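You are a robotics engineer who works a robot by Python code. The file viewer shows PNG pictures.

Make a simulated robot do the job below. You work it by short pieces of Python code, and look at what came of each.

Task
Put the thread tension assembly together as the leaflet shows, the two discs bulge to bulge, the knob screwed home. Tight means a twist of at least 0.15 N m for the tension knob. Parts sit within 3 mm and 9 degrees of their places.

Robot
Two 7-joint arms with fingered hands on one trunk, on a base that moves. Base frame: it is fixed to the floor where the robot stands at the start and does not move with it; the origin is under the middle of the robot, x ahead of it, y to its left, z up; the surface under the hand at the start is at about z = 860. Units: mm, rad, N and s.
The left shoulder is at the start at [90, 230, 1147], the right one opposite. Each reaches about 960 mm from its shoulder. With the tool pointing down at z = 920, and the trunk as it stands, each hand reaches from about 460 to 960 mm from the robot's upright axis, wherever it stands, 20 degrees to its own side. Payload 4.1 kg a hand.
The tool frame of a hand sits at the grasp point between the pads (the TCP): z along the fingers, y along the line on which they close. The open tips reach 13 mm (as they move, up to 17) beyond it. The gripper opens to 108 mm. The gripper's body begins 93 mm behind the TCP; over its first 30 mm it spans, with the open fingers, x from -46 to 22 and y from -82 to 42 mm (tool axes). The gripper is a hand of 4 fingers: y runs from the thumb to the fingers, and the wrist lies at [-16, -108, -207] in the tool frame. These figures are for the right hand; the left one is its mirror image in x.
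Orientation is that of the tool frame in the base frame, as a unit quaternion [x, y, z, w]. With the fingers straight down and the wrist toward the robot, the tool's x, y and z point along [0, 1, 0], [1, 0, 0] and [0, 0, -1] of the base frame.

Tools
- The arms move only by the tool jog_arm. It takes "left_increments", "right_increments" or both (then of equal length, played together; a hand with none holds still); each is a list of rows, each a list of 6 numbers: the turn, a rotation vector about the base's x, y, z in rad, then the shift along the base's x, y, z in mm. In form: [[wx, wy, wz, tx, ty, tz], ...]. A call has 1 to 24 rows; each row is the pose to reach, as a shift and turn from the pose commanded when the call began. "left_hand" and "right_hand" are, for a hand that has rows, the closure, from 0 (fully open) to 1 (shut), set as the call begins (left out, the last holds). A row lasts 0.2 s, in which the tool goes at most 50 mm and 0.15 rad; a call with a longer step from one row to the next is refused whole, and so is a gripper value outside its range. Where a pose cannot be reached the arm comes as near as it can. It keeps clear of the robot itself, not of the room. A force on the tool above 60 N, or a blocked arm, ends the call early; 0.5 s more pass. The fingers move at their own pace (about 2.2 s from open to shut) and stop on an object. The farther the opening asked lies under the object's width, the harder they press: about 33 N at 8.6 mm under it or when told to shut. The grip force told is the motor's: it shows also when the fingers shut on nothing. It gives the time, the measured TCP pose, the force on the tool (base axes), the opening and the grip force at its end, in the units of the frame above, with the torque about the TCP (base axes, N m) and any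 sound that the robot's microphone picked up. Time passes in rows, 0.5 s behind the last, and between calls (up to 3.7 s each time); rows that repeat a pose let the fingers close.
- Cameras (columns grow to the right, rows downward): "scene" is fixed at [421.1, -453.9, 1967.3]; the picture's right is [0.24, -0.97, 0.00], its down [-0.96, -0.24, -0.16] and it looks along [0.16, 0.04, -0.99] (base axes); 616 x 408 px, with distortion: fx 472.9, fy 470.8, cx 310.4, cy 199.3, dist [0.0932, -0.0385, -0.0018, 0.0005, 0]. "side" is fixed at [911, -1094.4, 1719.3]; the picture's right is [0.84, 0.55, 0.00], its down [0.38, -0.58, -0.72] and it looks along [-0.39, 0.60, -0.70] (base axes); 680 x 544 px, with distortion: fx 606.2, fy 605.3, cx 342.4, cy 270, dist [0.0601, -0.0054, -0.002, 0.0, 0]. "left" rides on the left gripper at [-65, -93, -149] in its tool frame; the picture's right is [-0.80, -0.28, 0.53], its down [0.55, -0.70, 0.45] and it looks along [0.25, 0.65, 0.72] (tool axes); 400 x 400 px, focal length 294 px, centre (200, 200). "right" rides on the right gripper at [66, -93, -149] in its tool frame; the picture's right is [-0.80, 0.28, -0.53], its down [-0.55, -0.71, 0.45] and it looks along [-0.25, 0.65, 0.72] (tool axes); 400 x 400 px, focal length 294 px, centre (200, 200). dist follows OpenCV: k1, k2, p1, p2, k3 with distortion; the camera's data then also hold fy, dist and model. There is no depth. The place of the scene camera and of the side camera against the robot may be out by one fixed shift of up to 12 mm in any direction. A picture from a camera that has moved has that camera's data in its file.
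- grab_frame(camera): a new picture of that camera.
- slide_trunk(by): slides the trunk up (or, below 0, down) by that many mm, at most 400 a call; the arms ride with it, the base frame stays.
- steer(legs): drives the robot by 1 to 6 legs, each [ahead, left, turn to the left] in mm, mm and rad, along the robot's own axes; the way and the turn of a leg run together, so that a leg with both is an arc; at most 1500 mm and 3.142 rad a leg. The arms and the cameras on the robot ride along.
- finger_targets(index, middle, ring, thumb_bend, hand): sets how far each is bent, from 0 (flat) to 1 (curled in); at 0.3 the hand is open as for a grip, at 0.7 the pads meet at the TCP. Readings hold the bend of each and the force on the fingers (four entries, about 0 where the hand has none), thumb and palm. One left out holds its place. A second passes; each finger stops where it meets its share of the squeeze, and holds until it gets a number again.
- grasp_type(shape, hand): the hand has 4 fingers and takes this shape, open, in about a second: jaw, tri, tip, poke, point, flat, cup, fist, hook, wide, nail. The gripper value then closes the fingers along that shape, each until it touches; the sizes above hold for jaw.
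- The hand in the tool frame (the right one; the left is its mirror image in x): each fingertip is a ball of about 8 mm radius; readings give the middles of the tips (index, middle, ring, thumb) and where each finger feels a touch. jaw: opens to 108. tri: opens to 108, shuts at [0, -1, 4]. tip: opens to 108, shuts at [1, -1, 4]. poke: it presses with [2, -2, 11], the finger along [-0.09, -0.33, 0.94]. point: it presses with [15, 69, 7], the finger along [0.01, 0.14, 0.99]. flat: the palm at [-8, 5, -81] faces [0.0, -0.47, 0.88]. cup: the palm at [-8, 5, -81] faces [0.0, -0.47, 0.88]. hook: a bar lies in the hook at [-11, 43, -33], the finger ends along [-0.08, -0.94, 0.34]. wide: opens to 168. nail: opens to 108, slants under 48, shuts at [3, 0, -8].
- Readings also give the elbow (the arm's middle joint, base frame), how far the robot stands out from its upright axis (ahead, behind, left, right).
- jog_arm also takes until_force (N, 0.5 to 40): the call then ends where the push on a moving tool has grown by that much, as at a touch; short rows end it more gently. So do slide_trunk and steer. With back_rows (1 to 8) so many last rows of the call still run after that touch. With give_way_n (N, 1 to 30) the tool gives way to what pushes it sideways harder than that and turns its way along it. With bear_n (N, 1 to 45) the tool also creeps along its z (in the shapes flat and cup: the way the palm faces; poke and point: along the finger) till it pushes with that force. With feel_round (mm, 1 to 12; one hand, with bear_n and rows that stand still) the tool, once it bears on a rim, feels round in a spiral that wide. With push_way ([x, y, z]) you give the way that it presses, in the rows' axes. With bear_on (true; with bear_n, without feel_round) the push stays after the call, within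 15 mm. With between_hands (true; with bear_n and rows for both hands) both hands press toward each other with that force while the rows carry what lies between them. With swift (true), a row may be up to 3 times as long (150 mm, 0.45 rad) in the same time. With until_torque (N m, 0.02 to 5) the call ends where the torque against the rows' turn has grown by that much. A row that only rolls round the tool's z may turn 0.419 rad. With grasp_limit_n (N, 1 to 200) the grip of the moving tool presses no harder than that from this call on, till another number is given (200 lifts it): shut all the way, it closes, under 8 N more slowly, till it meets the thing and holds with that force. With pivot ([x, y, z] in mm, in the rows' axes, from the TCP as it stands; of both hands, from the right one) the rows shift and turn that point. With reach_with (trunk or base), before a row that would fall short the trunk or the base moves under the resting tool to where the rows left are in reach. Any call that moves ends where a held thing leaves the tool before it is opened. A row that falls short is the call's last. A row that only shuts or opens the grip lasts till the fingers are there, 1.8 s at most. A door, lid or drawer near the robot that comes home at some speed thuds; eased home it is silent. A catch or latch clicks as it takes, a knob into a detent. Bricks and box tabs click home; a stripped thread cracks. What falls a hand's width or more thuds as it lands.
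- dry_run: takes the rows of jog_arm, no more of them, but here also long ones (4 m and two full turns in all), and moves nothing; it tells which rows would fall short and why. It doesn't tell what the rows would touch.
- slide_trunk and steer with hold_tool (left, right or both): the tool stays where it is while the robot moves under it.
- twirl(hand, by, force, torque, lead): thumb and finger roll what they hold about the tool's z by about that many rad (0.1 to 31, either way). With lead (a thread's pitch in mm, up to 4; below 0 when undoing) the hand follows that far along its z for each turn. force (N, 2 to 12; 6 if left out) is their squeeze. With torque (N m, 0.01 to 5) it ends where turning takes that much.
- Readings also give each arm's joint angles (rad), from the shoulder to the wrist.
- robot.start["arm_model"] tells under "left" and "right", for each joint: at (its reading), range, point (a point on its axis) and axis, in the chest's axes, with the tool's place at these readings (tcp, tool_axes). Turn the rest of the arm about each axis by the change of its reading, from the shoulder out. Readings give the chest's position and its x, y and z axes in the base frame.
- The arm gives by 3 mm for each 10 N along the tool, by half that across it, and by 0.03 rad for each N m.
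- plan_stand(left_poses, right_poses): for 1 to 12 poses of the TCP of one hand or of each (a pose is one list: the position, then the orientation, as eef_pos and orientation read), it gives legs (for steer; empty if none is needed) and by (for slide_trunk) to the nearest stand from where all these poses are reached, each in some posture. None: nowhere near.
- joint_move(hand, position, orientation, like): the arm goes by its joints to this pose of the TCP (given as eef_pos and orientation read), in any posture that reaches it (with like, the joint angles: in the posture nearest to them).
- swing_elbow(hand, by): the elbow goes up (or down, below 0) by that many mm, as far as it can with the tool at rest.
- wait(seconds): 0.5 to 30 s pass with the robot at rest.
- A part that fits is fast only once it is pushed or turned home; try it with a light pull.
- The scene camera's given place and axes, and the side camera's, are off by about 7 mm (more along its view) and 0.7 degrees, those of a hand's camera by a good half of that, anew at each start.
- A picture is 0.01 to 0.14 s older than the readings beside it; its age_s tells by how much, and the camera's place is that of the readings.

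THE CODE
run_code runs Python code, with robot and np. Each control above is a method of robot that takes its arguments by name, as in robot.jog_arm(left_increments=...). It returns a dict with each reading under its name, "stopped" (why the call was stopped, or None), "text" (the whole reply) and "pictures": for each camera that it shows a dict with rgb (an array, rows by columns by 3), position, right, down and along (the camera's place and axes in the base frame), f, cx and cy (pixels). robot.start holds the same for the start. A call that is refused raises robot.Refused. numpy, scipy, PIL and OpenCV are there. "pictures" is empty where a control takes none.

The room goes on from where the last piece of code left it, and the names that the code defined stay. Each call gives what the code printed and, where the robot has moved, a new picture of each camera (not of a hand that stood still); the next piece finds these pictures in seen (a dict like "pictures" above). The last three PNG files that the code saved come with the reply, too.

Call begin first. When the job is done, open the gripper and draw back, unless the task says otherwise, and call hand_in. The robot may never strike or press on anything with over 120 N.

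Request:
begin()

```text
The code runs in /workdir/runs/start0.
time: 0.0
left_eef_pos: [648.6, -62.8, 1155.8]
left_orientation: [0.707, 0.708, 0.0, -0.001]
left_force: [0.6, 0.2, -0.2]
left_torque: [-0.01, 0.0, 0.01]
left_opening: 107.4
left_gripper_force: 0.1
left_shape: jaw
left_bend: [0.3, 0.3, 0.3, 0.3]
left_finger forces: [0.0, 0.1, 0.1, 0.0, 0.0, 0.0]
left_fingertips: [[-8.6, 61.2, 3.1], [10.1, 61.5, 4.0], [28.2, 62.5, 0.2], [7.2, -60.7, 2.0]]
left_joint angles: [1.965, 0.604, -1.271, 1.297, -1.744, 1.508, -2.018]
left_elbow: [433.5, 265.3, 1319.0]
right_eef_pos: [455.5, -497.6, 1160.8]
right_orientation: [0.707, 0.707, 0.0, -0.002]
right_force: [0.0, 0.5, 0.7]
right_torque: [-0.02, 0.03, -0.02]
right_opening: 107.6
right_gripper_force: 0.1
right_shape: jaw
right_bend: [0.3, 0.3, 0.3, 0.3]
right_finger forces: [0.0, 0.1, 0.1, 0.0, 0.1, 0.1]
right_fingertips: [[9.0, 60.8, 3.5], [-9.8, 62.4, 4.4], [-28.0, 62.5, 0.8], [-7.2, -60.6, 2.6]]
right_joint angles: [0.178, 1.552, 0.628, 2.15, 1.616, -1.723, 0.614]
right_elbow: [113.4, -620.0, 1138.5]
trunk travel left (down, up): [-625.0, 315.0]
robot x, y, heading: [1.2, -2.3, -0.001]
stands out: [732.0, 289.0, 333.0, 695.0]
chest position: [4.7, -2.2, 1117.8]
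chest axes: [[1.0, 0.0, -0.0035], [0.0, 1.0, 0.0021], [0.0035, -0.0021, 1.0]]
at 0 s; pictures: scene, right, left, side
```

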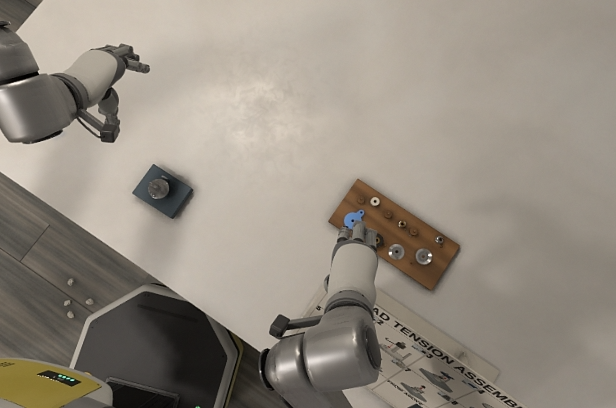

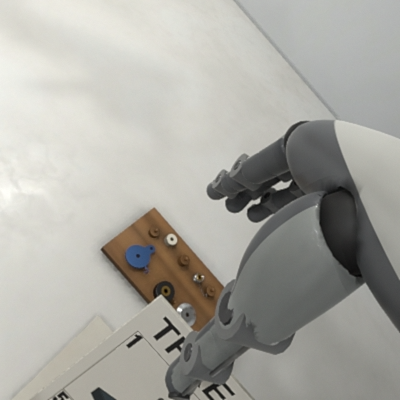

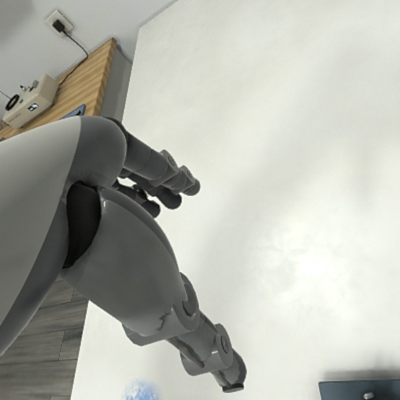

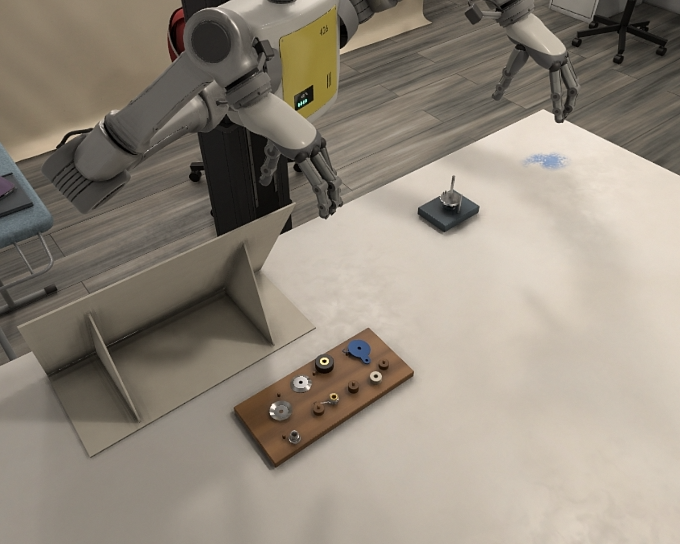

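```python
import cv2, os
from PIL import Image
print(os.getcwd())
print(robot.start.keys())
for k,v in robot.start['pictures'].items():
    print(k,{a:(b if a!='rgb' else b.shape) for a,b in v.items()})
print(robot.start['arm_model'])
def save(im,name,box=None,s=3):
    if box is not None:
        im=im[box[1]:box[3],box[0]:box[2]]
    im=cv2.resize(im,None,fx=s,fy=s,interpolation=cv2.INTER_CUBIC)
    Image.fromarray(im).save(name)
P=robot.start['pictures']
save(P['scene']['rgb'],'a.png',(300,160,540,408),4)
save(P['side']['rgb'],'b.png',(220,310,430,480),5)
save(P['side']['rgb'],'c.png',(400,160,500,250),8)
```

```text
/workdir/runs/start0
dict_keys(['stopped', 'text', 'time', 'left_eef_pos', 'left_orientation', 'left_force', 'left_torque', 'left_opening', 'left_gripper_force', 'left_shape', 'left_bend', 'left_finger forces', 'left_fingertips', 'left_joint angles', 'left_elbow', 'right_eef_pos', 'right_orientation', 'right_force', 'right_torque', 'right_opening', 'right_gripper_force', 'right_shape', 'right_bend', 'right_finger forces', 'right_fingertips', 'right_joint angles', 'right_elbow', 'trunk travel left (down, up)', 'robot x, y, heading', 'stands out', 'chest position', 'chest axes', 'pictures', 'arm_model'])
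scene {'position': array([ 421.1, -453.9, 1967.3]), 'right': array([ 0.2441, -0.9698,  0.    ]), 'down': array([-0.9567, -0.2408, -0.1634]), 'along': array([ 0.1585,  0.0399, -0.9866]), 'f': 472.9, 'cx': 310.4, 'cy': 199.3, 'fy': 470.8, 'dist': array([ 0.0932, -0.0385, -0.0018,  0.0005,  0.    ]), 'model': 'radial', 'age_s': 0.026, 'rgb': (408, 616, 3)}
right {'position': array([ 362.6, -431.8, 1308.6]), 'right': array([ 0.2817, -0.7985,  0.532 ]), 'down': array([-0.7062, -0.5479, -0.4484]), 'along': array([ 0.6495, -0.2494, -0.7183]), 'f': 294.3, 'cx': 200.0, 'cy': 200.0, 'age_s': 0.04, 'rgb': (400, 400, 3)}
left {'position': array([ 557.4, -129.1, 1304.4]), 'right': array([-0.2832, -0.7973, -0.533 ]), 'down': array([-0.7073,  0.549 , -0.4454]), 'along': array([ 0.6477,  0.2509, -0.7194]), 'f': 294.3, 'cx': 200.0, 'cy': 200.0, 'age_s': 0.043, 'rgb': (400, 400, 3)}
side {'position': array([  911. , -1094.4,  1719.3]), 'right': array([0.8381, 0.5456, 0.    ]), 'down': array([ 0.3804, -0.5844, -0.7167]), 'along': array([-0.391 ,  0.6007, -0.6973]), 'f': 606.2, 'cx': 342.4, 'cy': 270.0, 'fy': 605.3, 'dist': array([ 0.0601, -0.0054, -0.002 ,  0.    ,  0.    ]), 'model': 'radial', 'age_s': 0.033, 'rgb': (544, 680, 3)}
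{'left': {'at': [1.96576, 0.60371, -1.27077, 1.29713, -1.74306, 1.50814, -2.01743], 'range': [[-1.15192, 2.96706], [-0.40143, 2.56563], [-2.56563, 2.56563], [0.03491, 2.51327], [-2.86234, 2.86234], [-2.00713, 2.00713], [-3.00197, 3.00197]], 'point': [[66.1, 168.0, 0.2], [86.0, 232.8, 28.9], [187.0, 253.3, 79.6], [427.4, 270.0, 201.2], [493.1, 188.8, 236.4], [532.1, -41.4, 249.0], [565.4, -41.5, 205.3]], 'axis': [[0.001, -0.956, -0.2935], [-0.3879, -0.2709, 0.881], [-0.8792, -0.1781, -0.4419], [0.4523, -0.0209, -0.8916], [-0.3815, 0.8991, -0.2146], [0.7167, 0.4344, 0.5456], [-0.6066, 0.0021, 0.795]], 'slides': [False, False, False, False, False, False, False], 'tcp': [641.5, -58.2, 42.8], 'tool_axes': [[-0.0009, 1.0, -0.0033], [1.0, 0.0009, 0.006], [0.006, -0.0033, -1.0]]}, 'right': {'at': [0.17767, 1.55177, 0.62919, 2.15007, 1.61548, -1.72229, 0.61418], 'range': [[-1.15192, 2.96706], [-0.40143, 2.56563], [-2.56563, 2.56563], [0.03491, 2.51327], [-2.86234, 2.86234], [-2.00713, 2.00713], [-3.00197, 3.00197]], 'point': [[66.1, -163.3, 0.9], [69.9, -236.8, 1.4], [76.3, -351.4, 0.0], [113.1, -618.1, 19.5], [184.7, -583.5, 95.8], [338.2, -508.4, 255.3], [371.6, -508.5, 211.6]], 'axis': [[-0.001, -0.9547, 0.2976], [-0.9837, -0.0526, -0.1722], [0.0555, -0.9984, -0.0119], [-0.7173, -0.0481, 0.6951], [0.5509, 0.5716, 0.6081], [0.4582, -0.8161, 0.3522], [0.6065, -0.0026, -0.7951]], 'slides': [False, False, False, False, False, False, False], 'tcp': [447.6, -492.9, 48.9], 'tool_axes': [[0.0001, 1.0, -0.0032], [1.0, -0.0001, 0.0058], [0.0058, -0.0032, -1.0]]}}
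at 0 s; pictures: a.png, b.png, c.png
```

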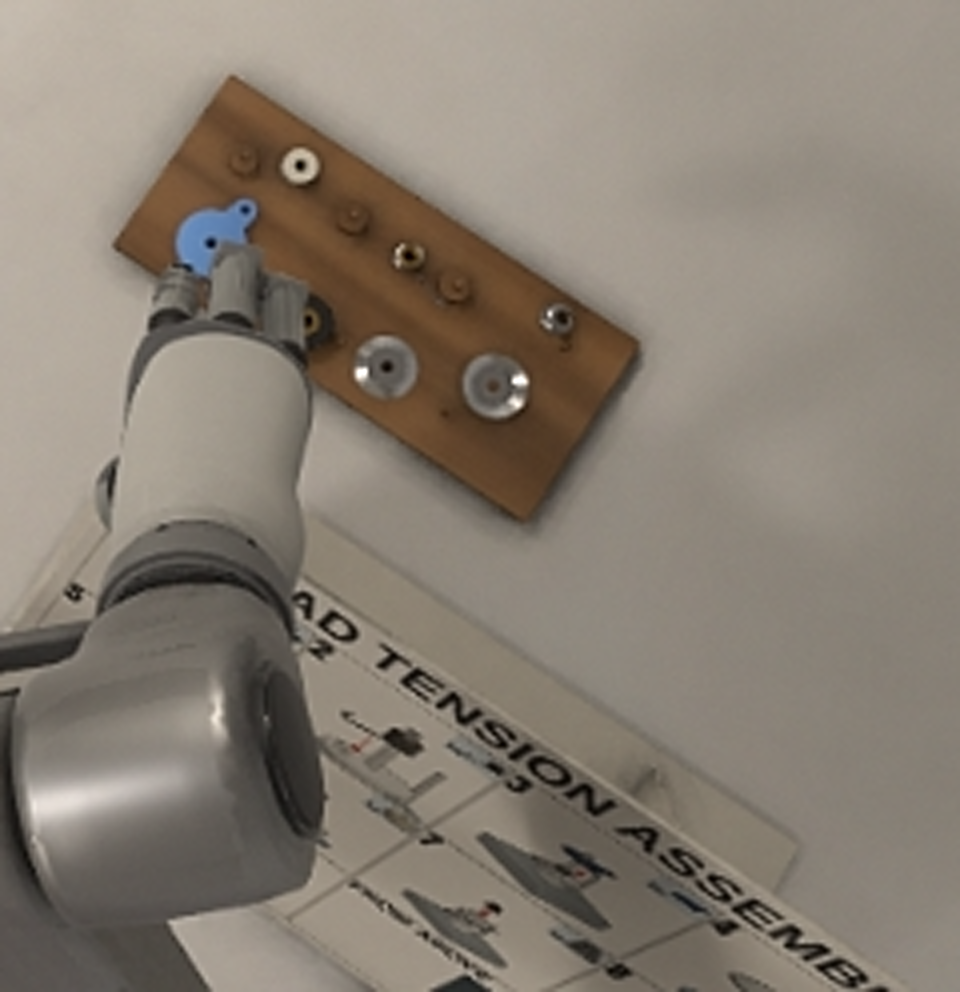

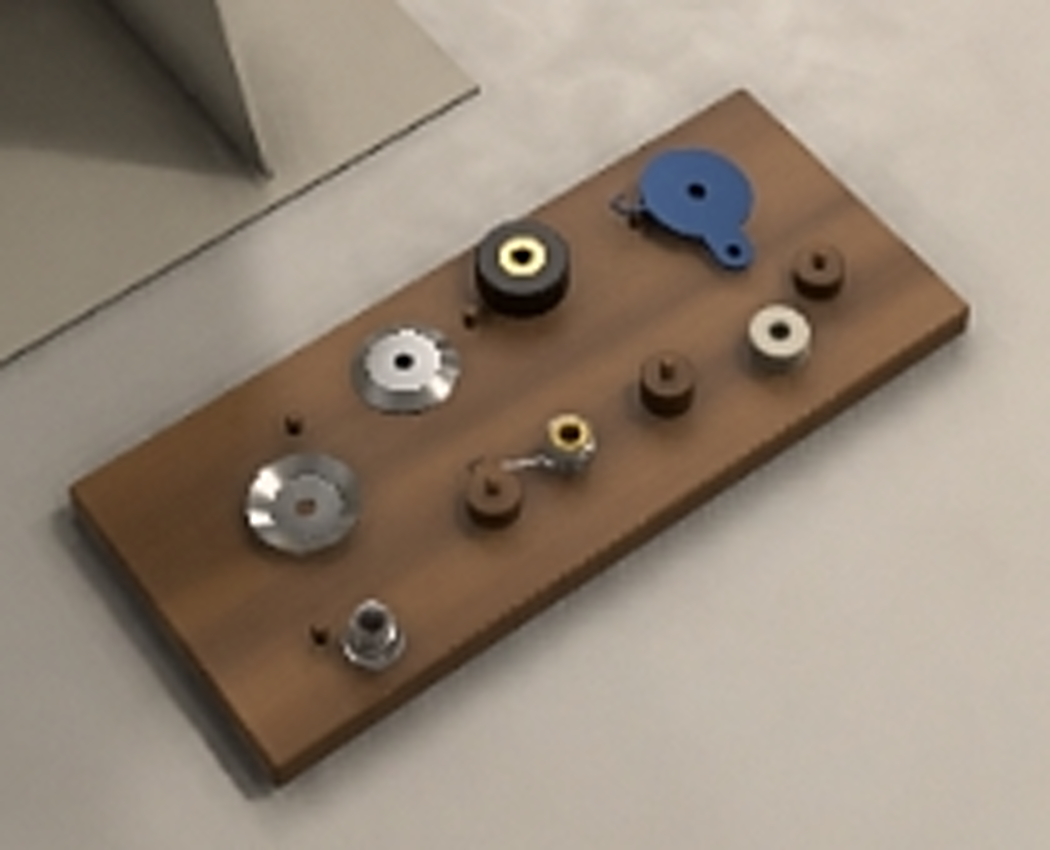

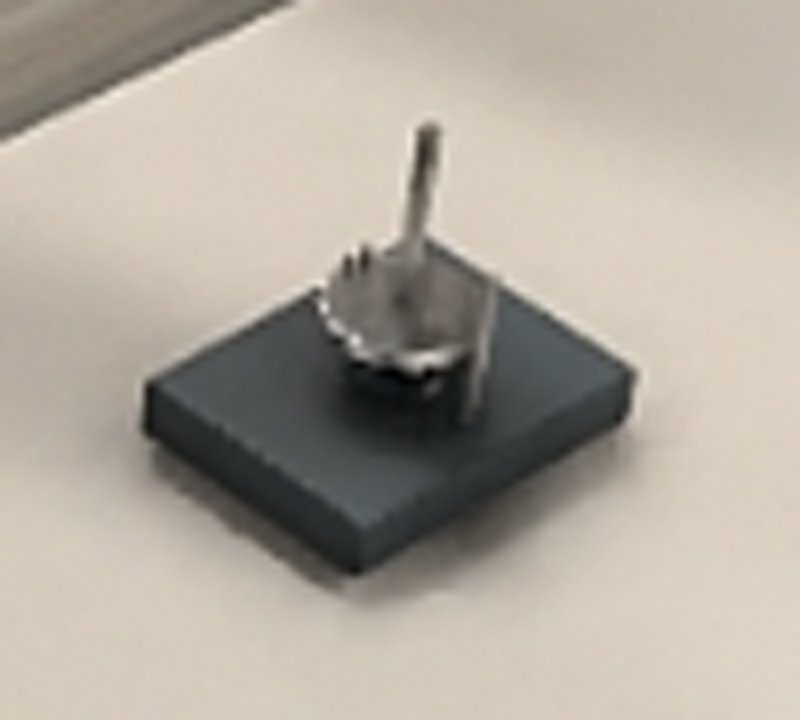

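```python
from scipy.spatial.transform import Rotation as Rot
np.set_printoptions(precision=2,suppress=True,linewidth=150)
def Kof(c):
    return np.array([[c['f'],0,c['cx']],[0,c.get('fy',c['f']),c['cy']],[0,0,1.]])
def ray(c,u,v):
    d=c.get('dist',None)
    p=cv2.undistortPoints(np.array([[[u,v]]],float),Kof(c),np.array(d) if d is not None else None)[0,0]
    r=p[0]*np.array(c['right'])+p[1]*np.array(c['down'])+np.array(c['along'])
    return np.array(c['position'],float),r/np.linalg.norm(r)
def onz(c,u,v,z):
    o,r=ray(c,u,v); return o+r*(z-o[2])/r[2]
def proj(c,p):
    p=np.atleast_2d(np.array(p,float))-np.array(c['position'])
    q=np.stack([p@c['right'],p@c['down'],p@c['along']],1)
    d=c.get('dist',None)
    uv,_=cv2.projectPoints(q,np.zeros(3),np.zeros(3),Kof(c),np.array(d,float) if d is not None else None)
    return uv[:,0].squeeze()
def tri(obs):
    A=np.zeros((3,3));b=np.zeros(3);rs=[]
    for c,u,v in obs:
        o,r=ray(c,u,v);M=np.eye(3)-np.outer(r,r);A+=M;b+=M@o;rs.append((o,M))
    p=np.linalg.solve(A,b)
    return p,[round(float(np.linalg.norm(M@(p-o))),1) for o,M in rs]
S,D=P['scene'],P['side']
print('tray corners')
for a,b in [((358,179),(413.5,371)),((328.5,221),(368.5,328)),((459.5,245.5),(275.5,464)),((432,290),(234,407.5))]:
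    print(tri([(S,*a),(D,*b)]))
print('blue',tri([(S,352.6,220.7),(D,359.4,348),(P['right'],138,257)]))
print('white',tri([(S,375,201.3),(D,375.8,376.2),(P['right'],172,240)]))
print('disc1',tri([(S,396.7,251.7),(D,300.6,382.2)]))
print('disc2',tri([(S,423.3,256.4),(D,281,411.2)]))
print('stud',tri([(S,158,188),(D,450.6,198)]))
for uv in [(315,327),(91,456),(48,377),(229,262)]:
    print('stand foot',onz(D,*uv,862))
print('top corner',tri([(D,294,204),(P['right'],161,295)]))
print('table edge',onz(S,0,172,860),onz(S,260,351,860),onz(D,543,109,860),onz(D,0,367,860))
```

```text
tray corners
(array([ 672.38, -506.34,  871.88]), [0.7, 0.7])
(array([ 557.59, -463.26,  868.74]), [0.3, 0.3])
(array([ 577.12, -768.13,  865.86]), [0.7, 0.7])
(array([ 461.87, -727.23,  869.16]), [0.0, 0.0])
blue (array([ 572.32, -518.42,  880.15]), [2.3, 1.1, 2.0])
white (array([ 628.72, -557.58,  885.4 ]), [2.3, 1.3, 2.1])
disc1 (array([ 526.17, -631.34,  874.66]), [0.1, 0.1])
disc2 (array([ 531.11, -692.57,  871.48]), [0.1, 0.1])
stud (array([530.58, -70.85, 903.81]), [2.5, 2.5])
stand foot [ 470.4  -510.36  862.  ]
stand foot [ 331.6  -906.83  862.  ]
stand foot [ 154.62 -846.96  862.  ]
stand foot [ 222.52 -463.14  862.  ]
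top corner (array([ 435.05, -496.84, 1125.85]), [3.6, 3.6])
table edge [484.75 305.89 860.  ] [ 236.62 -384.14  860.  ] [545.21 479.91 860.  ] [  67.52 -876.11  860.  ]
at 0 s; pictures: none, as the robot has not moved
```

```python
print('chair wheel',onz(D,197,175,0),'board',onz(D,45,220,850),onz(D,50,300,0), 'curtain',onz(D,100,140,0))
last=robot.start
def st(): return last
def pose(h,r=None):
    r=r or last
    return np.array(r[h+'_eef_pos'],float),Rot.from_quat(r[h+'_orientation'])
def Rdown(yaw_deg):
    # tool y points along heading yaw
    return Rot.from_euler('z',yaw_deg,degrees=True)*Rot.from_matrix(np.array([[0,1,0],[1,0,0],[0,0,-1.]]).T)
def upd(r):
    global last
    last=r
    return r
def brief(r=None,h='right'):
    r=r or last
    p,R=pose(h,r)
    y=R.apply([0,1,0]);z=R.apply([0,0,1])
    print(f"t={r['time']} stop={r['stopped']} p={p} yaw={np.degrees(np.arctan2(y[1],y[0])):.1f} z={np.round(z,3).tolist()} F={r[h+'_force']} T={r[h+'_torque']} open={r[h+'_opening']} gf={r[h+'_gripper_force']} ff={r[h+'_finger forces']} elbow={r[h+'_elbow']}")
    for k in r:
        if 'sound' in k or 'heard' in k: print(k,r[k])
def rows_to(h,p1,R1=None,step=40,rstep=0.12,n=None):
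    p0,R0=pose(h)
    dp=np.array(p1,float)-p0
    w=(R1*R0.inv()).as_rotvec() if R1 is not None else np.zeros(3)
    if n is None: n=int(max(1,np.ceil(np.linalg.norm(dp)/step),np.ceil(np.linalg.norm(w)/rstep)))
    return [list(np.r_[w*(i+1)/n,dp*(i+1)/n]) for i in range(n)]
CAMP={'right':np.array([66,-93,-149.]),'left':np.array([-65,-93,-149.])}
def camaxes(h):
    c=robot.start['pictures'][h];p,R=pose(h,robot.start)
    return R.inv().apply(c['position']-p),R.inv().apply(np.array([c['right'],c['down'],c['along']]))
print(camaxes('right'),camaxes('left'))
def look_pose(h,C,target,roll=0,up=(0,0,1)):
    cp,ax=camaxes(h)
    a=np.array(target,float)-C;a/=np.linalg.norm(a)
    rt=np.cross(a,up);rt/=np.linalg.norm(rt);dn=np.cross(a,rt)
    c,s=np.cos(np.radians(roll)),np.sin(np.radians(roll))
    W=np.array([c*rt+s*dn,-s*rt+c*dn,a])
    R=Rot.from_matrix(W.T@ax)
    return C-R.apply(cp),R
Lc=np.array([292,-669,995.]);Ln=np.array([-0.815,0.294,0.5])
for roll in (0,-25,-50):
    p,R=look_pose('right',Lc+400*Ln+[0,0,60],Lc+[0,-60,-50],roll)
    print(roll,p,R.apply([0,1,0]),R.apply([0,0,1]), 'wrist',p+R.apply([-16,-108,-207]))
    r=robot.dry_run(right_increments=[[0,0,0,0,0,80]]+rows_to('right',p,R,n=1))
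    print(r['text'])
```

```text
chair wheel [-998.28  554.81    0.  ] board [-213.7  -572.02  850.  ] [-898.64 -361.95    0.  ] curtain [-1617.75   509.52     0.  ]
(array([  66.22,  -93.32, -147.35]), array([[-0.8 ,  0.28, -0.54],
       [-0.55, -0.7 ,  0.45],
       [-0.25,  0.65,  0.72]])) (array([ -65.96,  -91.5 , -148.56]), array([[-0.8 , -0.28,  0.53],
       [ 0.55, -0.71,  0.45],
       [ 0.25,  0.65,  0.72]]))
0 [  68.59 -607.38 1109.58] [ 0.7  -0.7   0.12] [ 0.49  0.34 -0.8 ] wrist [-116.11 -612.95 1253.2 ]
every row is in reach
right fingertips at the last pose, as now bent (base frame): [[117.0, -642.0, 1121.0], [108.0, -655.0, 1110.0], [96.0, -668.0, 1103.0], [22.0, -567.0, 1098.0]]
-25 [  63.12 -622.07 1112.25] [ 0.89 -0.43  0.16] [ 0.27  0.19 -0.94] wrist [ -94.02 -628.85 1285.54]
every row is in reach
right fingertips at the last pose, as now bent (base frame): [[121.0, -639.0, 1123.0], [114.0, -656.0, 1118.0], [106.0, -673.0, 1116.0], [6.0, -601.0, 1100.0]]
-50 [  62.56 -636.1  1119.7 ] [ 0.99 -0.13  0.09] [ 0.09 -0.05 -0.99] wrist [ -64.67 -628.07 1315.95]
every row is in reach
right fingertips at the last pose, as now bent (base frame): [[123.0, -634.0, 1123.0], [122.0, -653.0, 1124.0], [119.0, -671.0, 1129.0], [1.0, -634.0, 1114.0]]
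at 0 s; pictures: scene, side
```

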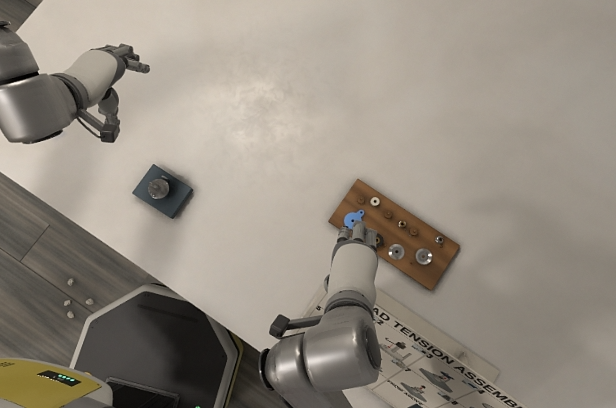

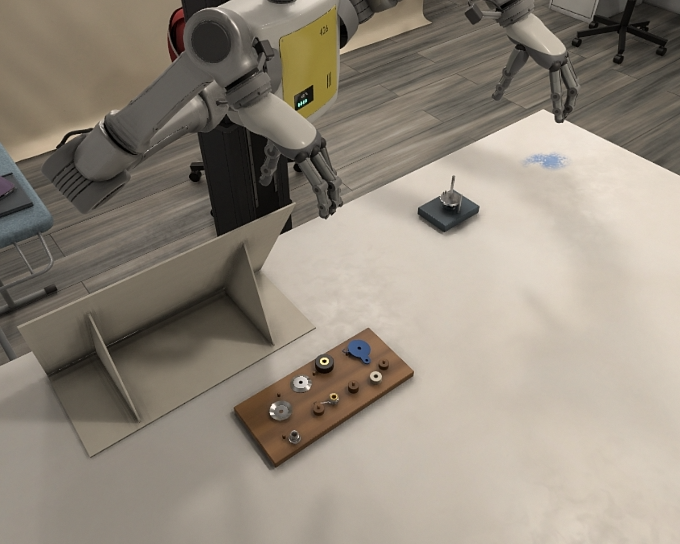

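```python
upd(robot.slide_trunk(by=120));brief()
def go(h,p1,R1=None,step=40,rstep=0.12,hold=0,show=True,n=None,**kw):
    rows=rows_to(h,p1,R1,step,rstep,n)
    if len(rows)+hold>24:
        p0,R0=pose(h)
        Rm=None if R1 is None else Rot.from_rotvec((R1*R0.inv()).as_rotvec()/2)*R0
        r=go(h,(p0+np.array(p1))/2,Rm,step,rstep,0,False,None,**kw)
        if r['stopped']: 
            brief(r,h);return r
        return go(h,p1,R1,step,rstep,hold,show,None,**kw)
    rows=rows+[rows[-1]]*hold
    r=upd(robot.jog_arm(**{h+'_increments':rows},**kw))
    if show: brief(r,h)
    return r
r=go('right',[250,-560,1270],Rdown(-8))
r=go('right',[100,-620,1200],Rdown(-15))
print(r['text'])
```

```text
t=2.0 stop=None p=[ 457.6 -497.5 1279. ] yaw=0.0 z=[-0.004, 0.001, -1.0] F=[1.0, -0.6, 0.0] T=[0.01, 0.02, 0.04] open=107.6 gf=0.0 ff=[0.1, 0.0, 0.0, 0.0, 0.1, 0.1] elbow=[119.3, -616.9, 1256.9]
t=4.5 stop=None p=[ 245.9 -558.2 1273.2] yaw=-8.0 z=[0.004, -0.005, -1.0] F=[-0.2, -0.9, 0.3] T=[0.01, -0.02, 0.02] open=107.6 gf=0.2 ff=[0.1, 0.0, 0.1, 0.1, 0.0, 0.1] elbow=[-46.2, -604.5, 1191.6]
t=6.5 stop=None p=[ 101.5 -619.5 1201.3] yaw=-15.1 z=[-0.006, 0.008, -1.0] F=[-0.5, 0.8, 0.3] T=[-0.02, 0.02, 0.01] open=107.6 gf=0.0 ff=[0.1, 0.1, 0.0, 0.0, 0.1, 0.0] elbow=[-188.4, -508.7, 1132.1]
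time: 6.5
left_eef_pos: [649.6, -62.9, 1275.3]
left_orientation: [0.707, 0.707, 0.0, -0.001]
left_force: [-0.4, -0.8, 0.7]
left_torque: [0.06, -0.03, 0.0]
left_opening: 107.4
left_gripper_force: 0.1
left_shape: jaw
left_bend: [0.3, 0.3, 0.3, 0.3]
left_finger forces: [0.1, 0.1, 0.0, 0.0, 0.0, 0.0]
left_fingertips: [[-8.6, 61.2, 3.1], [10.1, 61.5, 4.0], [28.2, 62.5, 0.2], [7.2, -60.7, 2.0]]
left_joint angles: [1.963, 0.6, -1.267, 1.288, -1.745, 1.511, -2.026]
left_elbow: [433.3, 266.1, 1436.1]
right_eef_pos: [101.5, -619.5, 1201.3]
right_orientation: [0.794, 0.608, 0.0, -0.005]
right_force: [-0.5, 0.8, 0.3]
right_torque: [-0.02, 0.02, 0.01]
right_opening: 107.6
right_gripper_force: 0.0
right_shape: jaw
right_bend: [0.3, 0.3, 0.3, 0.3]
right_finger forces: [0.1, 0.1, 0.0, 0.0, 0.1, 0.0]
right_fingertips: [[9.0, 60.8, 3.5], [-9.8, 62.4, 4.4], [-28.0, 62.5, 0.8], [-7.2, -60.6, 2.6]]
right_joint angles: [-0.883, 0.862, 1.852, 2.316, 1.838, -1.862, 0.169]
right_elbow: [-188.4, -508.7, 1132.1]
right joints allow a turn about the tool's z of: [0.524, -1.396]
trunk travel left (down, up): [-745.0, 195.0]
robot x, y, heading: [1.2, -2.3, -0.001]
stands out: [731.0, 289.0, 332.0, 677.0]
chest position: [2.1, -3.2, 1237.2]
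chest axes: [[1.0, -0.0001, -0.0016], [0.0001, 1.0, 0.0021], [0.0016, -0.0021, 1.0]]
at 7 s; pictures: scene, right, left, side
```

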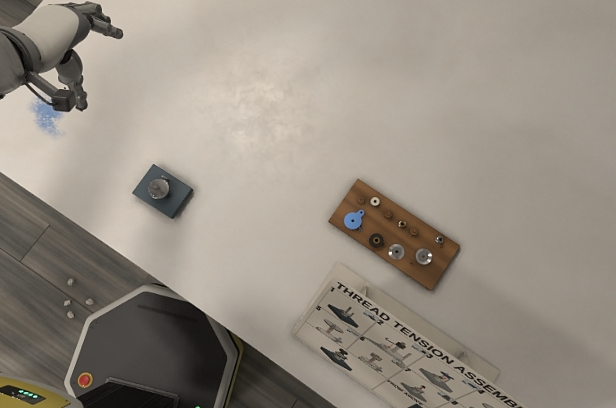

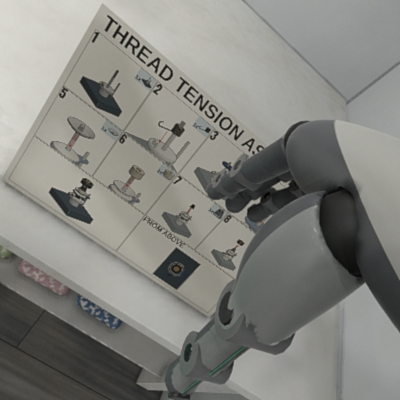

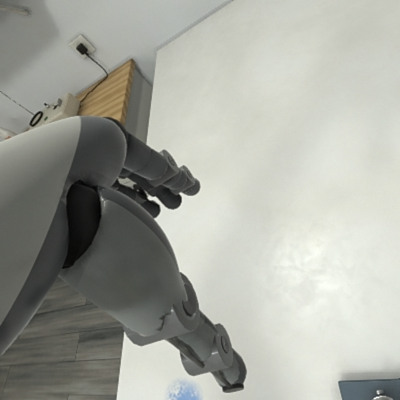

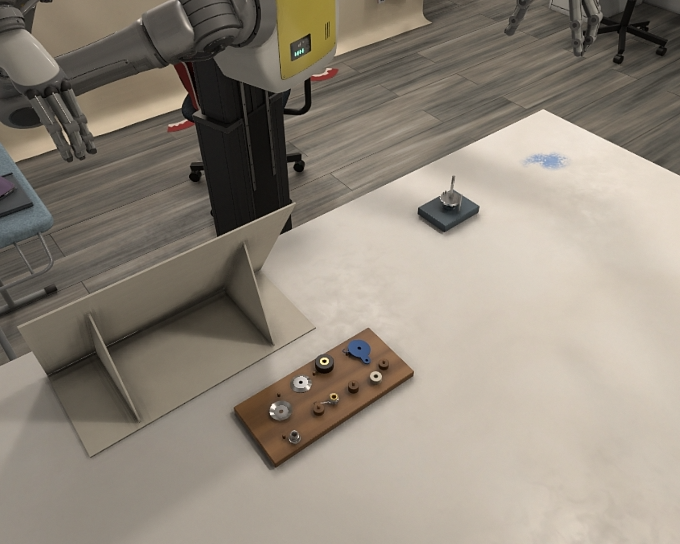

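```python
V1=dict(seen)
TL,e=tri([(seen['right'],103,4),(seen['scene'],332,273),(seen['side'],294,204)]);print(TL,e)
BL,e=tri([(seen['right'],3,179),(seen['scene'],294,337)]);print(BL,e)
save(seen['right']['rgb'],'a.png',(0,0,280,340),4)
save(seen['scene']['rgb'],'b.png',(280,255,530,408),5)
```

```text
[ 434.69 -492.9  1124.88] [1.6, 5.2, 6.0]
[ 286.19 -448.75  881.19] [1.7, 1.7]
at 7 s; pictures: a.png, b.png
```

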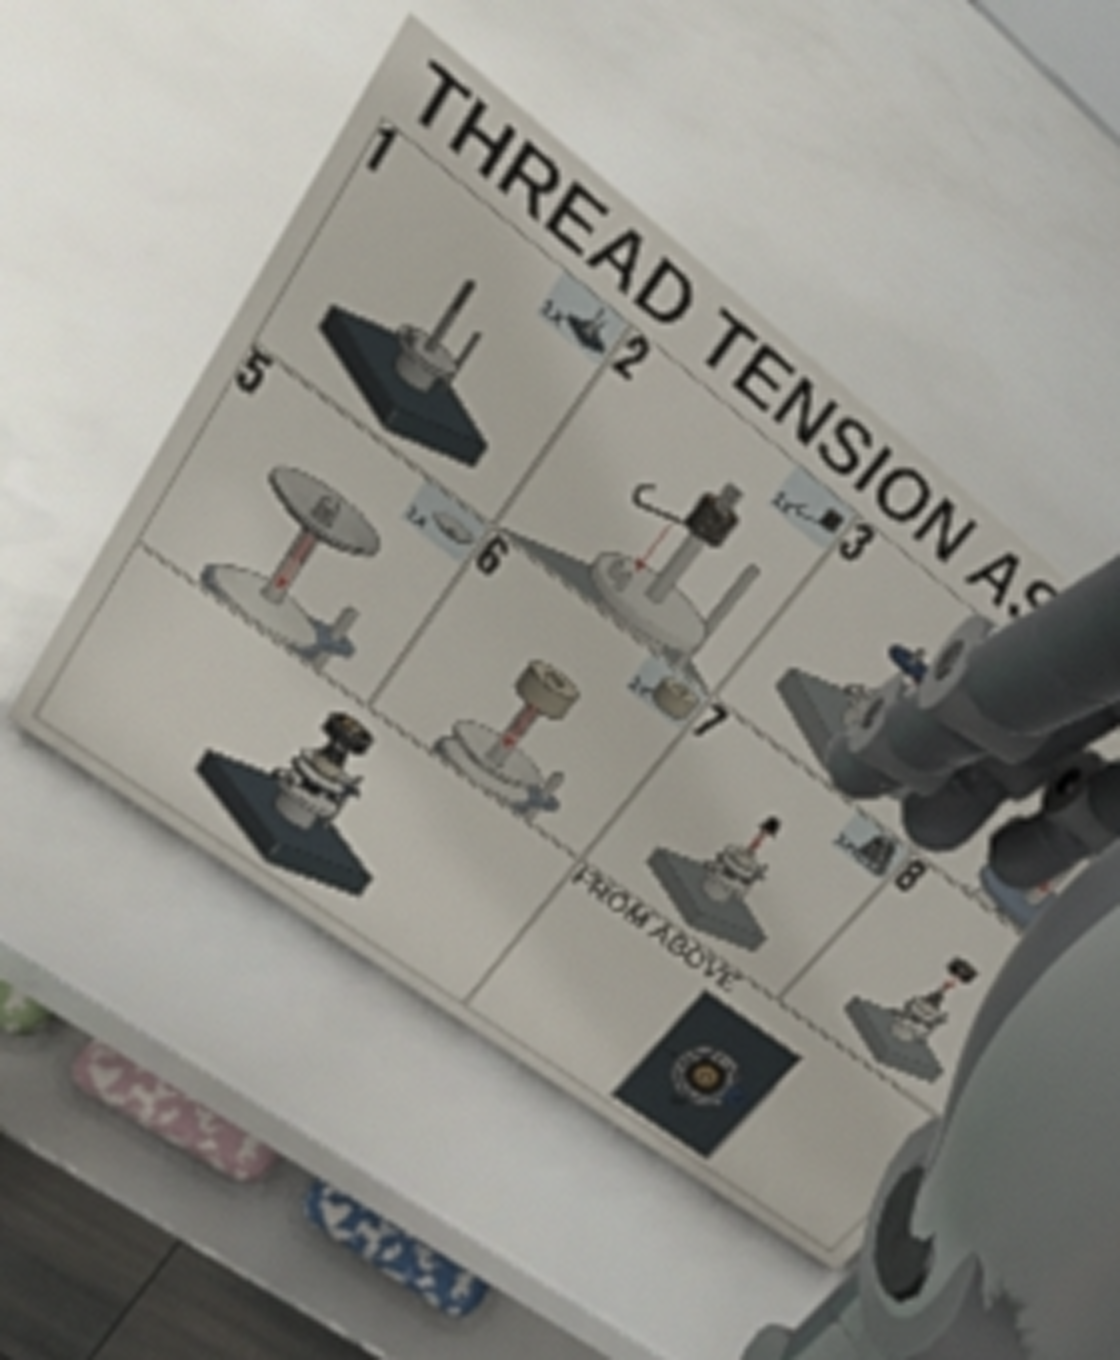

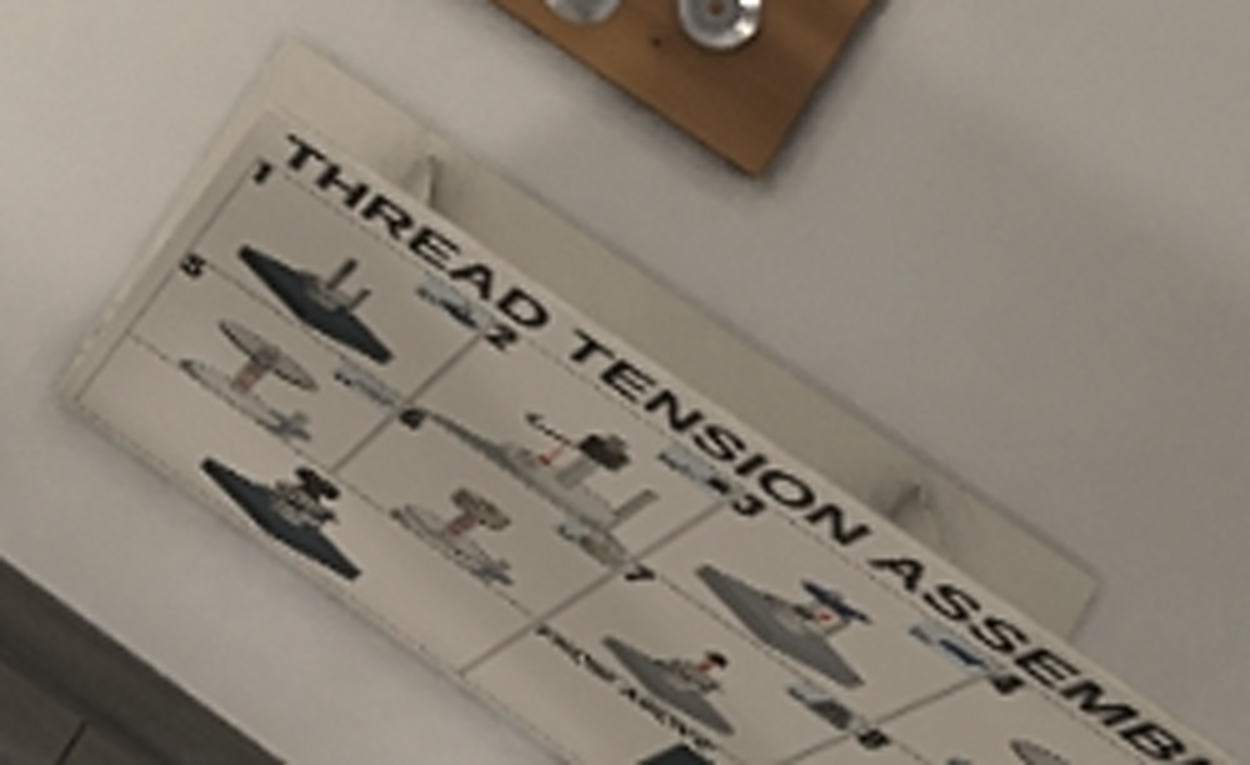

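```python
TL=np.array([435,-495,1125.]);Lu=np.array([-0.335,-0.942,0]);Lh=np.array([-0.942,0.335,0])
Lv=Lh*0.54+np.array([0,0,-0.842]);Ln=Lh*0.842+np.array([0,0,0.54])
def rect(c,u0=-5,u1=430,v0=-5,v1=300,s=3):
    uu,vv=np.meshgrid(np.arange(u0,u1,1/s),np.arange(v0,v1,1/s))
    pts=TL+uu[...,None]*Lu+vv[...,None]*Lv
    p=pts.reshape(-1,3)-c['position']
    q=np.stack([p@c['right'],p@c['down'],p@c['along']],1)
    m=(q[:,:2]/q[:,2:]*c['f']+[c['cx'],c['cy']]).reshape(uu.shape+(2,)).astype(np.float32)
    return cv2.remap(c['rgb'],m[...,0],m[...,1],cv2.INTER_CUBIC)
def leafpose(u,v,d,R):
    # camera sees point (u,v) at pixel (120,170), from distance d
    cp,ax=camaxes('right')
    dirn=R.apply(ax[2]+ax[0]*(-80/294)+ax[1]*(-30/294));dirn/=np.linalg.norm(dirn)
    T=TL+u*Lu+v*Lv
    C=T-dirn*d/abs(dirn@Ln)
    return C-R.apply(cp)
R=Rdown(-20)
for u,v in [(110,90),(310,90),(110,200),(310,200)]:
    p=leafpose(u,v,235,R);print(p,(p-TL)@Ln)
r=go('right',leafpose(110,100,240,R),R,right_hand=0.95,hold=4)
V2=r['pictures']['right']
Image.fromarray(rect(V2,-5,260,0,240,4)).save('a.png')
```

```text
[ 270.61 -628.5  1096.37] 77.27103459339426
[ 203.61 -816.9  1096.37] 77.27103459339426
[ 214.66 -608.6  1003.75] 77.25047851059416
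[ 147.66 -797.   1003.75] 77.25047851059419
t=8.8 stop=None p=[ 260.2 -627.8 1092. ] yaw=-20.0 z=[0.001, -0.004, -1.0] F=[-0.4, 0.1, 0.9] T=[0.01, 0.04, -0.01] open=8.5 gf=2.1 ff=[0.1, 0.0, 0.0, 0.0, 0.0, 0.1] elbow=[-120.0, -546.4, 1097.9]
Traceback (most recent call last):
  File "code6", line 22, in <module>
    V2=r['pictures']['right']
       ~~~~~~~~~~~~~^^^^^^^^^
KeyError: 'right'
at 9 s; pictures: scene, right, side
```

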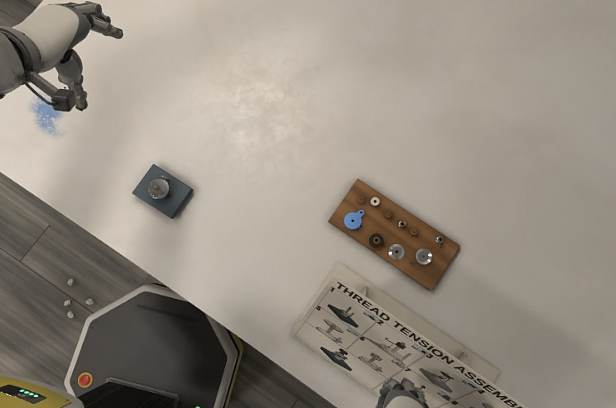

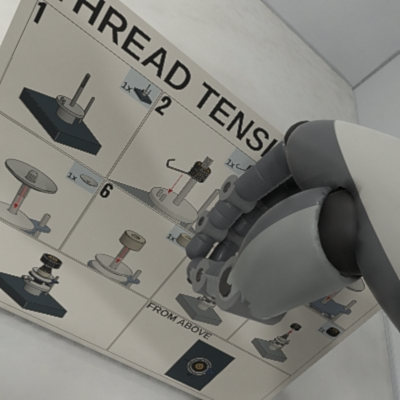

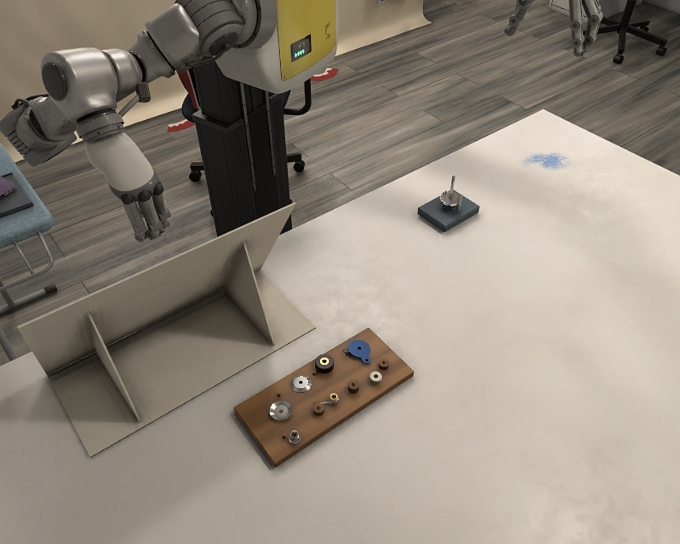

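```python
def grab(cam):
    r=robot.grab_frame(camera=cam)
    return r['pictures'][cam]
V2=seen['right']
Image.fromarray(rect(V2,-5,230,20,290,4)).save('a.png')
R=Rdown(-20)
go('right',leafpose(215,110,225,R),R,hold=2);V3=grab('right')
go('right',leafpose(335,110,225,R),R,hold=2);V4=grab('right')
Image.fromarray(rect(V3,100,330,20,290,4)).save('b.png')
Image.fromarray(rect(V4,210,440,20,290,4)).save('c.png')
```

```text
t=10.1 stop=None p=[ 232.5 -727.6 1071. ] yaw=-20.0 z=[0.004, -0.002, -1.0] F=[-0.3, -0.2, 0.3] T=[-0.01, -0.02, -0.01] open=5.7 gf=0.0 ff=[0.0, 0.0, 0.0, 0.0, 0.1, 0.0] elbow=[-119.3, -545.7, 1090.8]
t=11.4 stop=None p=[ 192.4 -836.3 1069.7] yaw=-20.0 z=[0.004, 0.001, -1.0] F=[0.7, -0.4, -0.1] T=[0.02, 0.02, 0.01] open=5.7 gf=0.1 ff=[0.0, 0.0, 0.1, 0.1, 0.0, 0.0] elbow=[-98.0, -564.2, 1116.5]
at 11 s; pictures: scene, right, side, a.png, b.png, c.png
```

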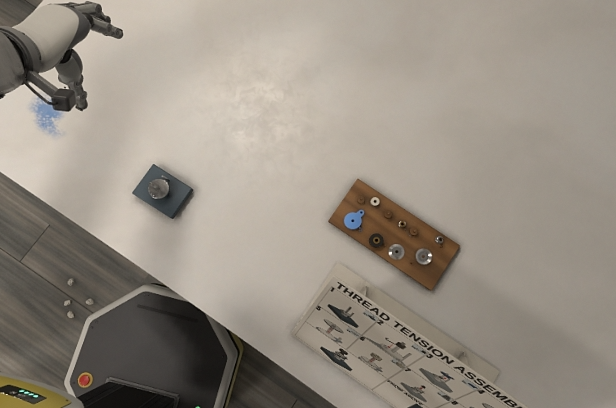

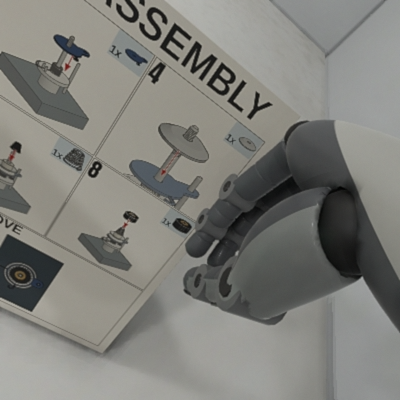

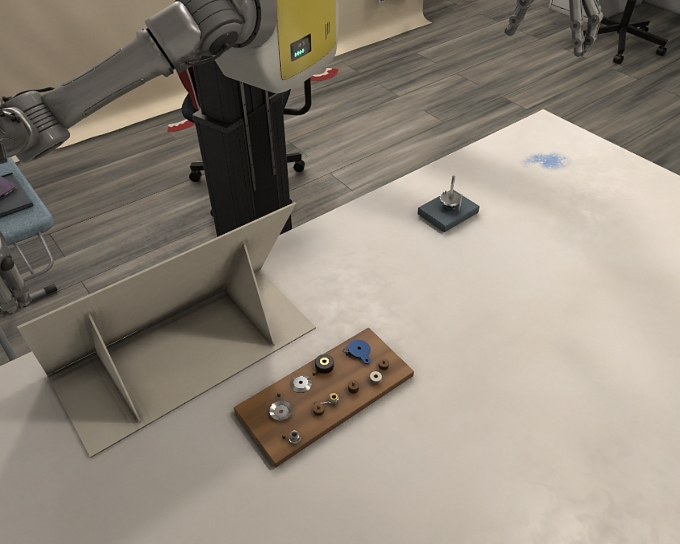

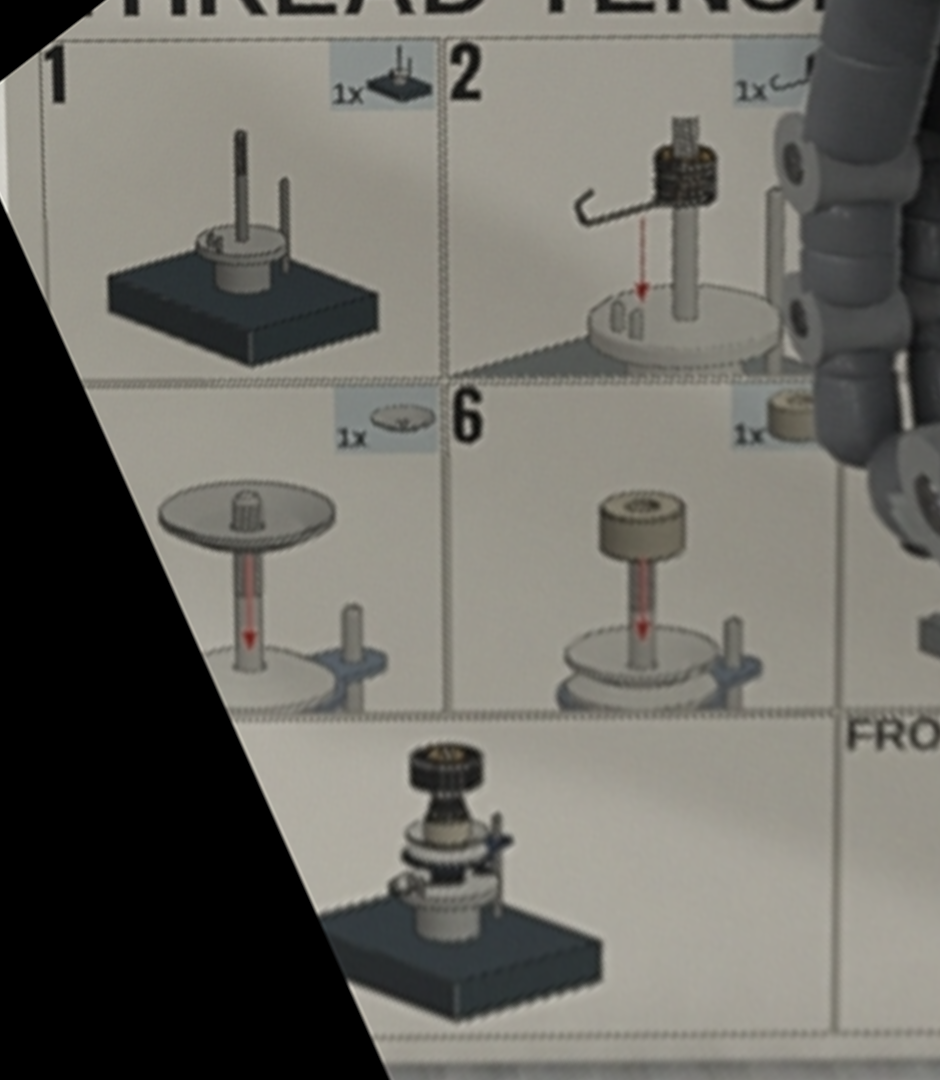

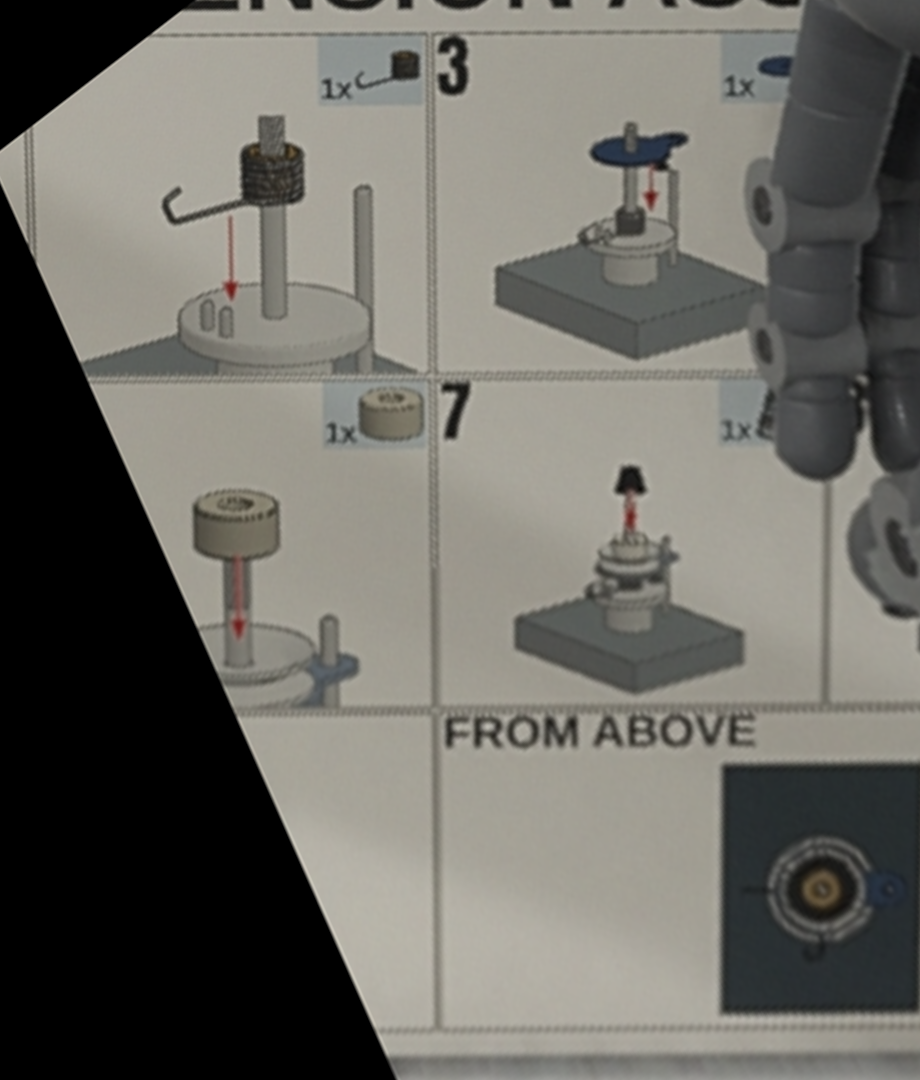

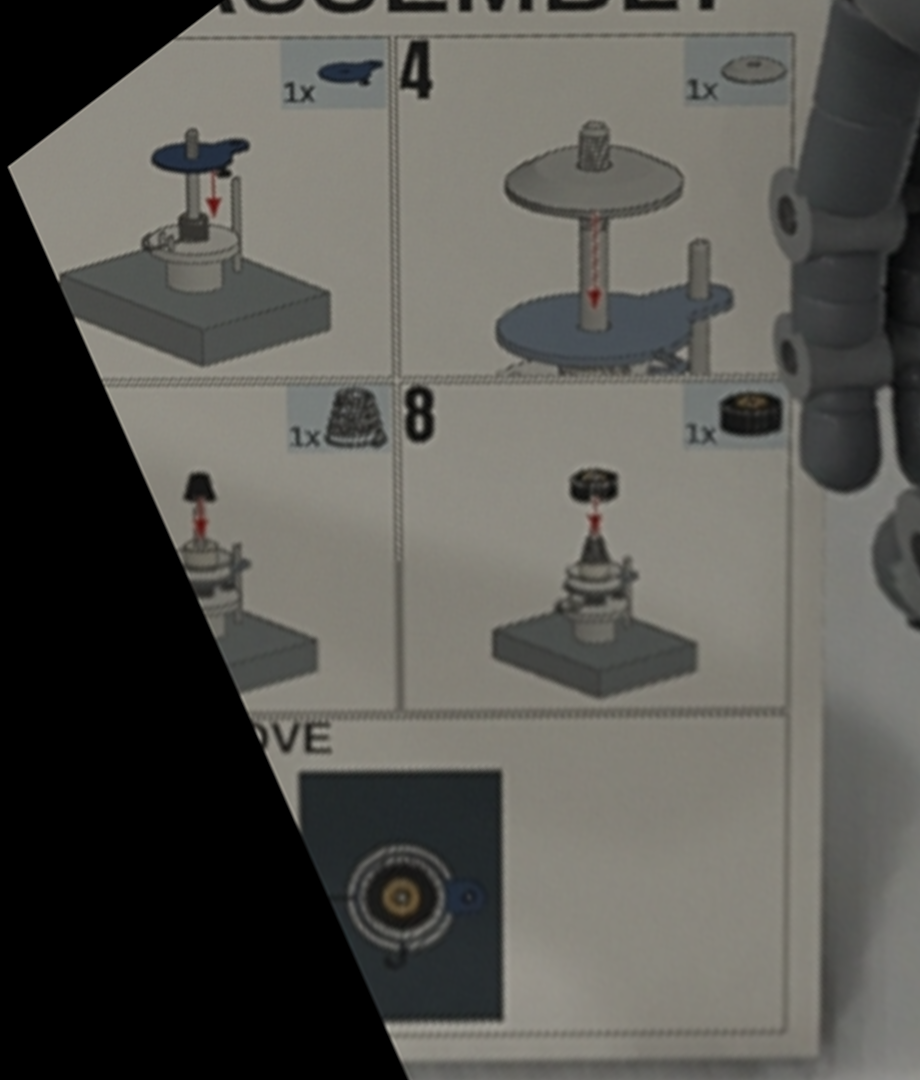

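```python
go('right',leafpose(315,190,215,R),R,hold=2);V5=grab('right')
Image.fromarray(rect(V5,240,370,190,285,8)).save('a.png')
go('right',leafpose(125,190,215,R),R,hold=2);V6=grab('right')
Image.fromarray(rect(V6,50,170,190,285,8)).save('b.png')
Image.fromarray(np.hstack([rect(V4,210,310,30,115,7),rect(V3,110,210,30,115,7)])).save('c.png')
```

```text
t=12.7 stop=None p=[ 162.4 -804.6  995. ] yaw=-19.8 z=[-0.003, -0.002, -1.0] F=[-0.4, 0.5, -0.1] T=[-0.02, -0.04, 0.01] open=5.7 gf=0.1 ff=[0.0, 0.0, 0.0, 0.1, 0.0, 0.1] elbow=[-129.5, -525.8, 1071.6]
t=14.5 stop=None p=[ 227.6 -634.3  993.8] yaw=-20.1 z=[-0.003, 0.0, -1.0] F=[0.5, -0.1, -0.3] T=[0.02, -0.01, 0.01] open=5.7 gf=0.2 ff=[0.0, 0.0, 0.0, 0.0, 0.0, 0.0] elbow=[-143.7, -481.8, 1028.6]
at 15 s; pictures: scene, right, side, a.png, b.png, c.png
```

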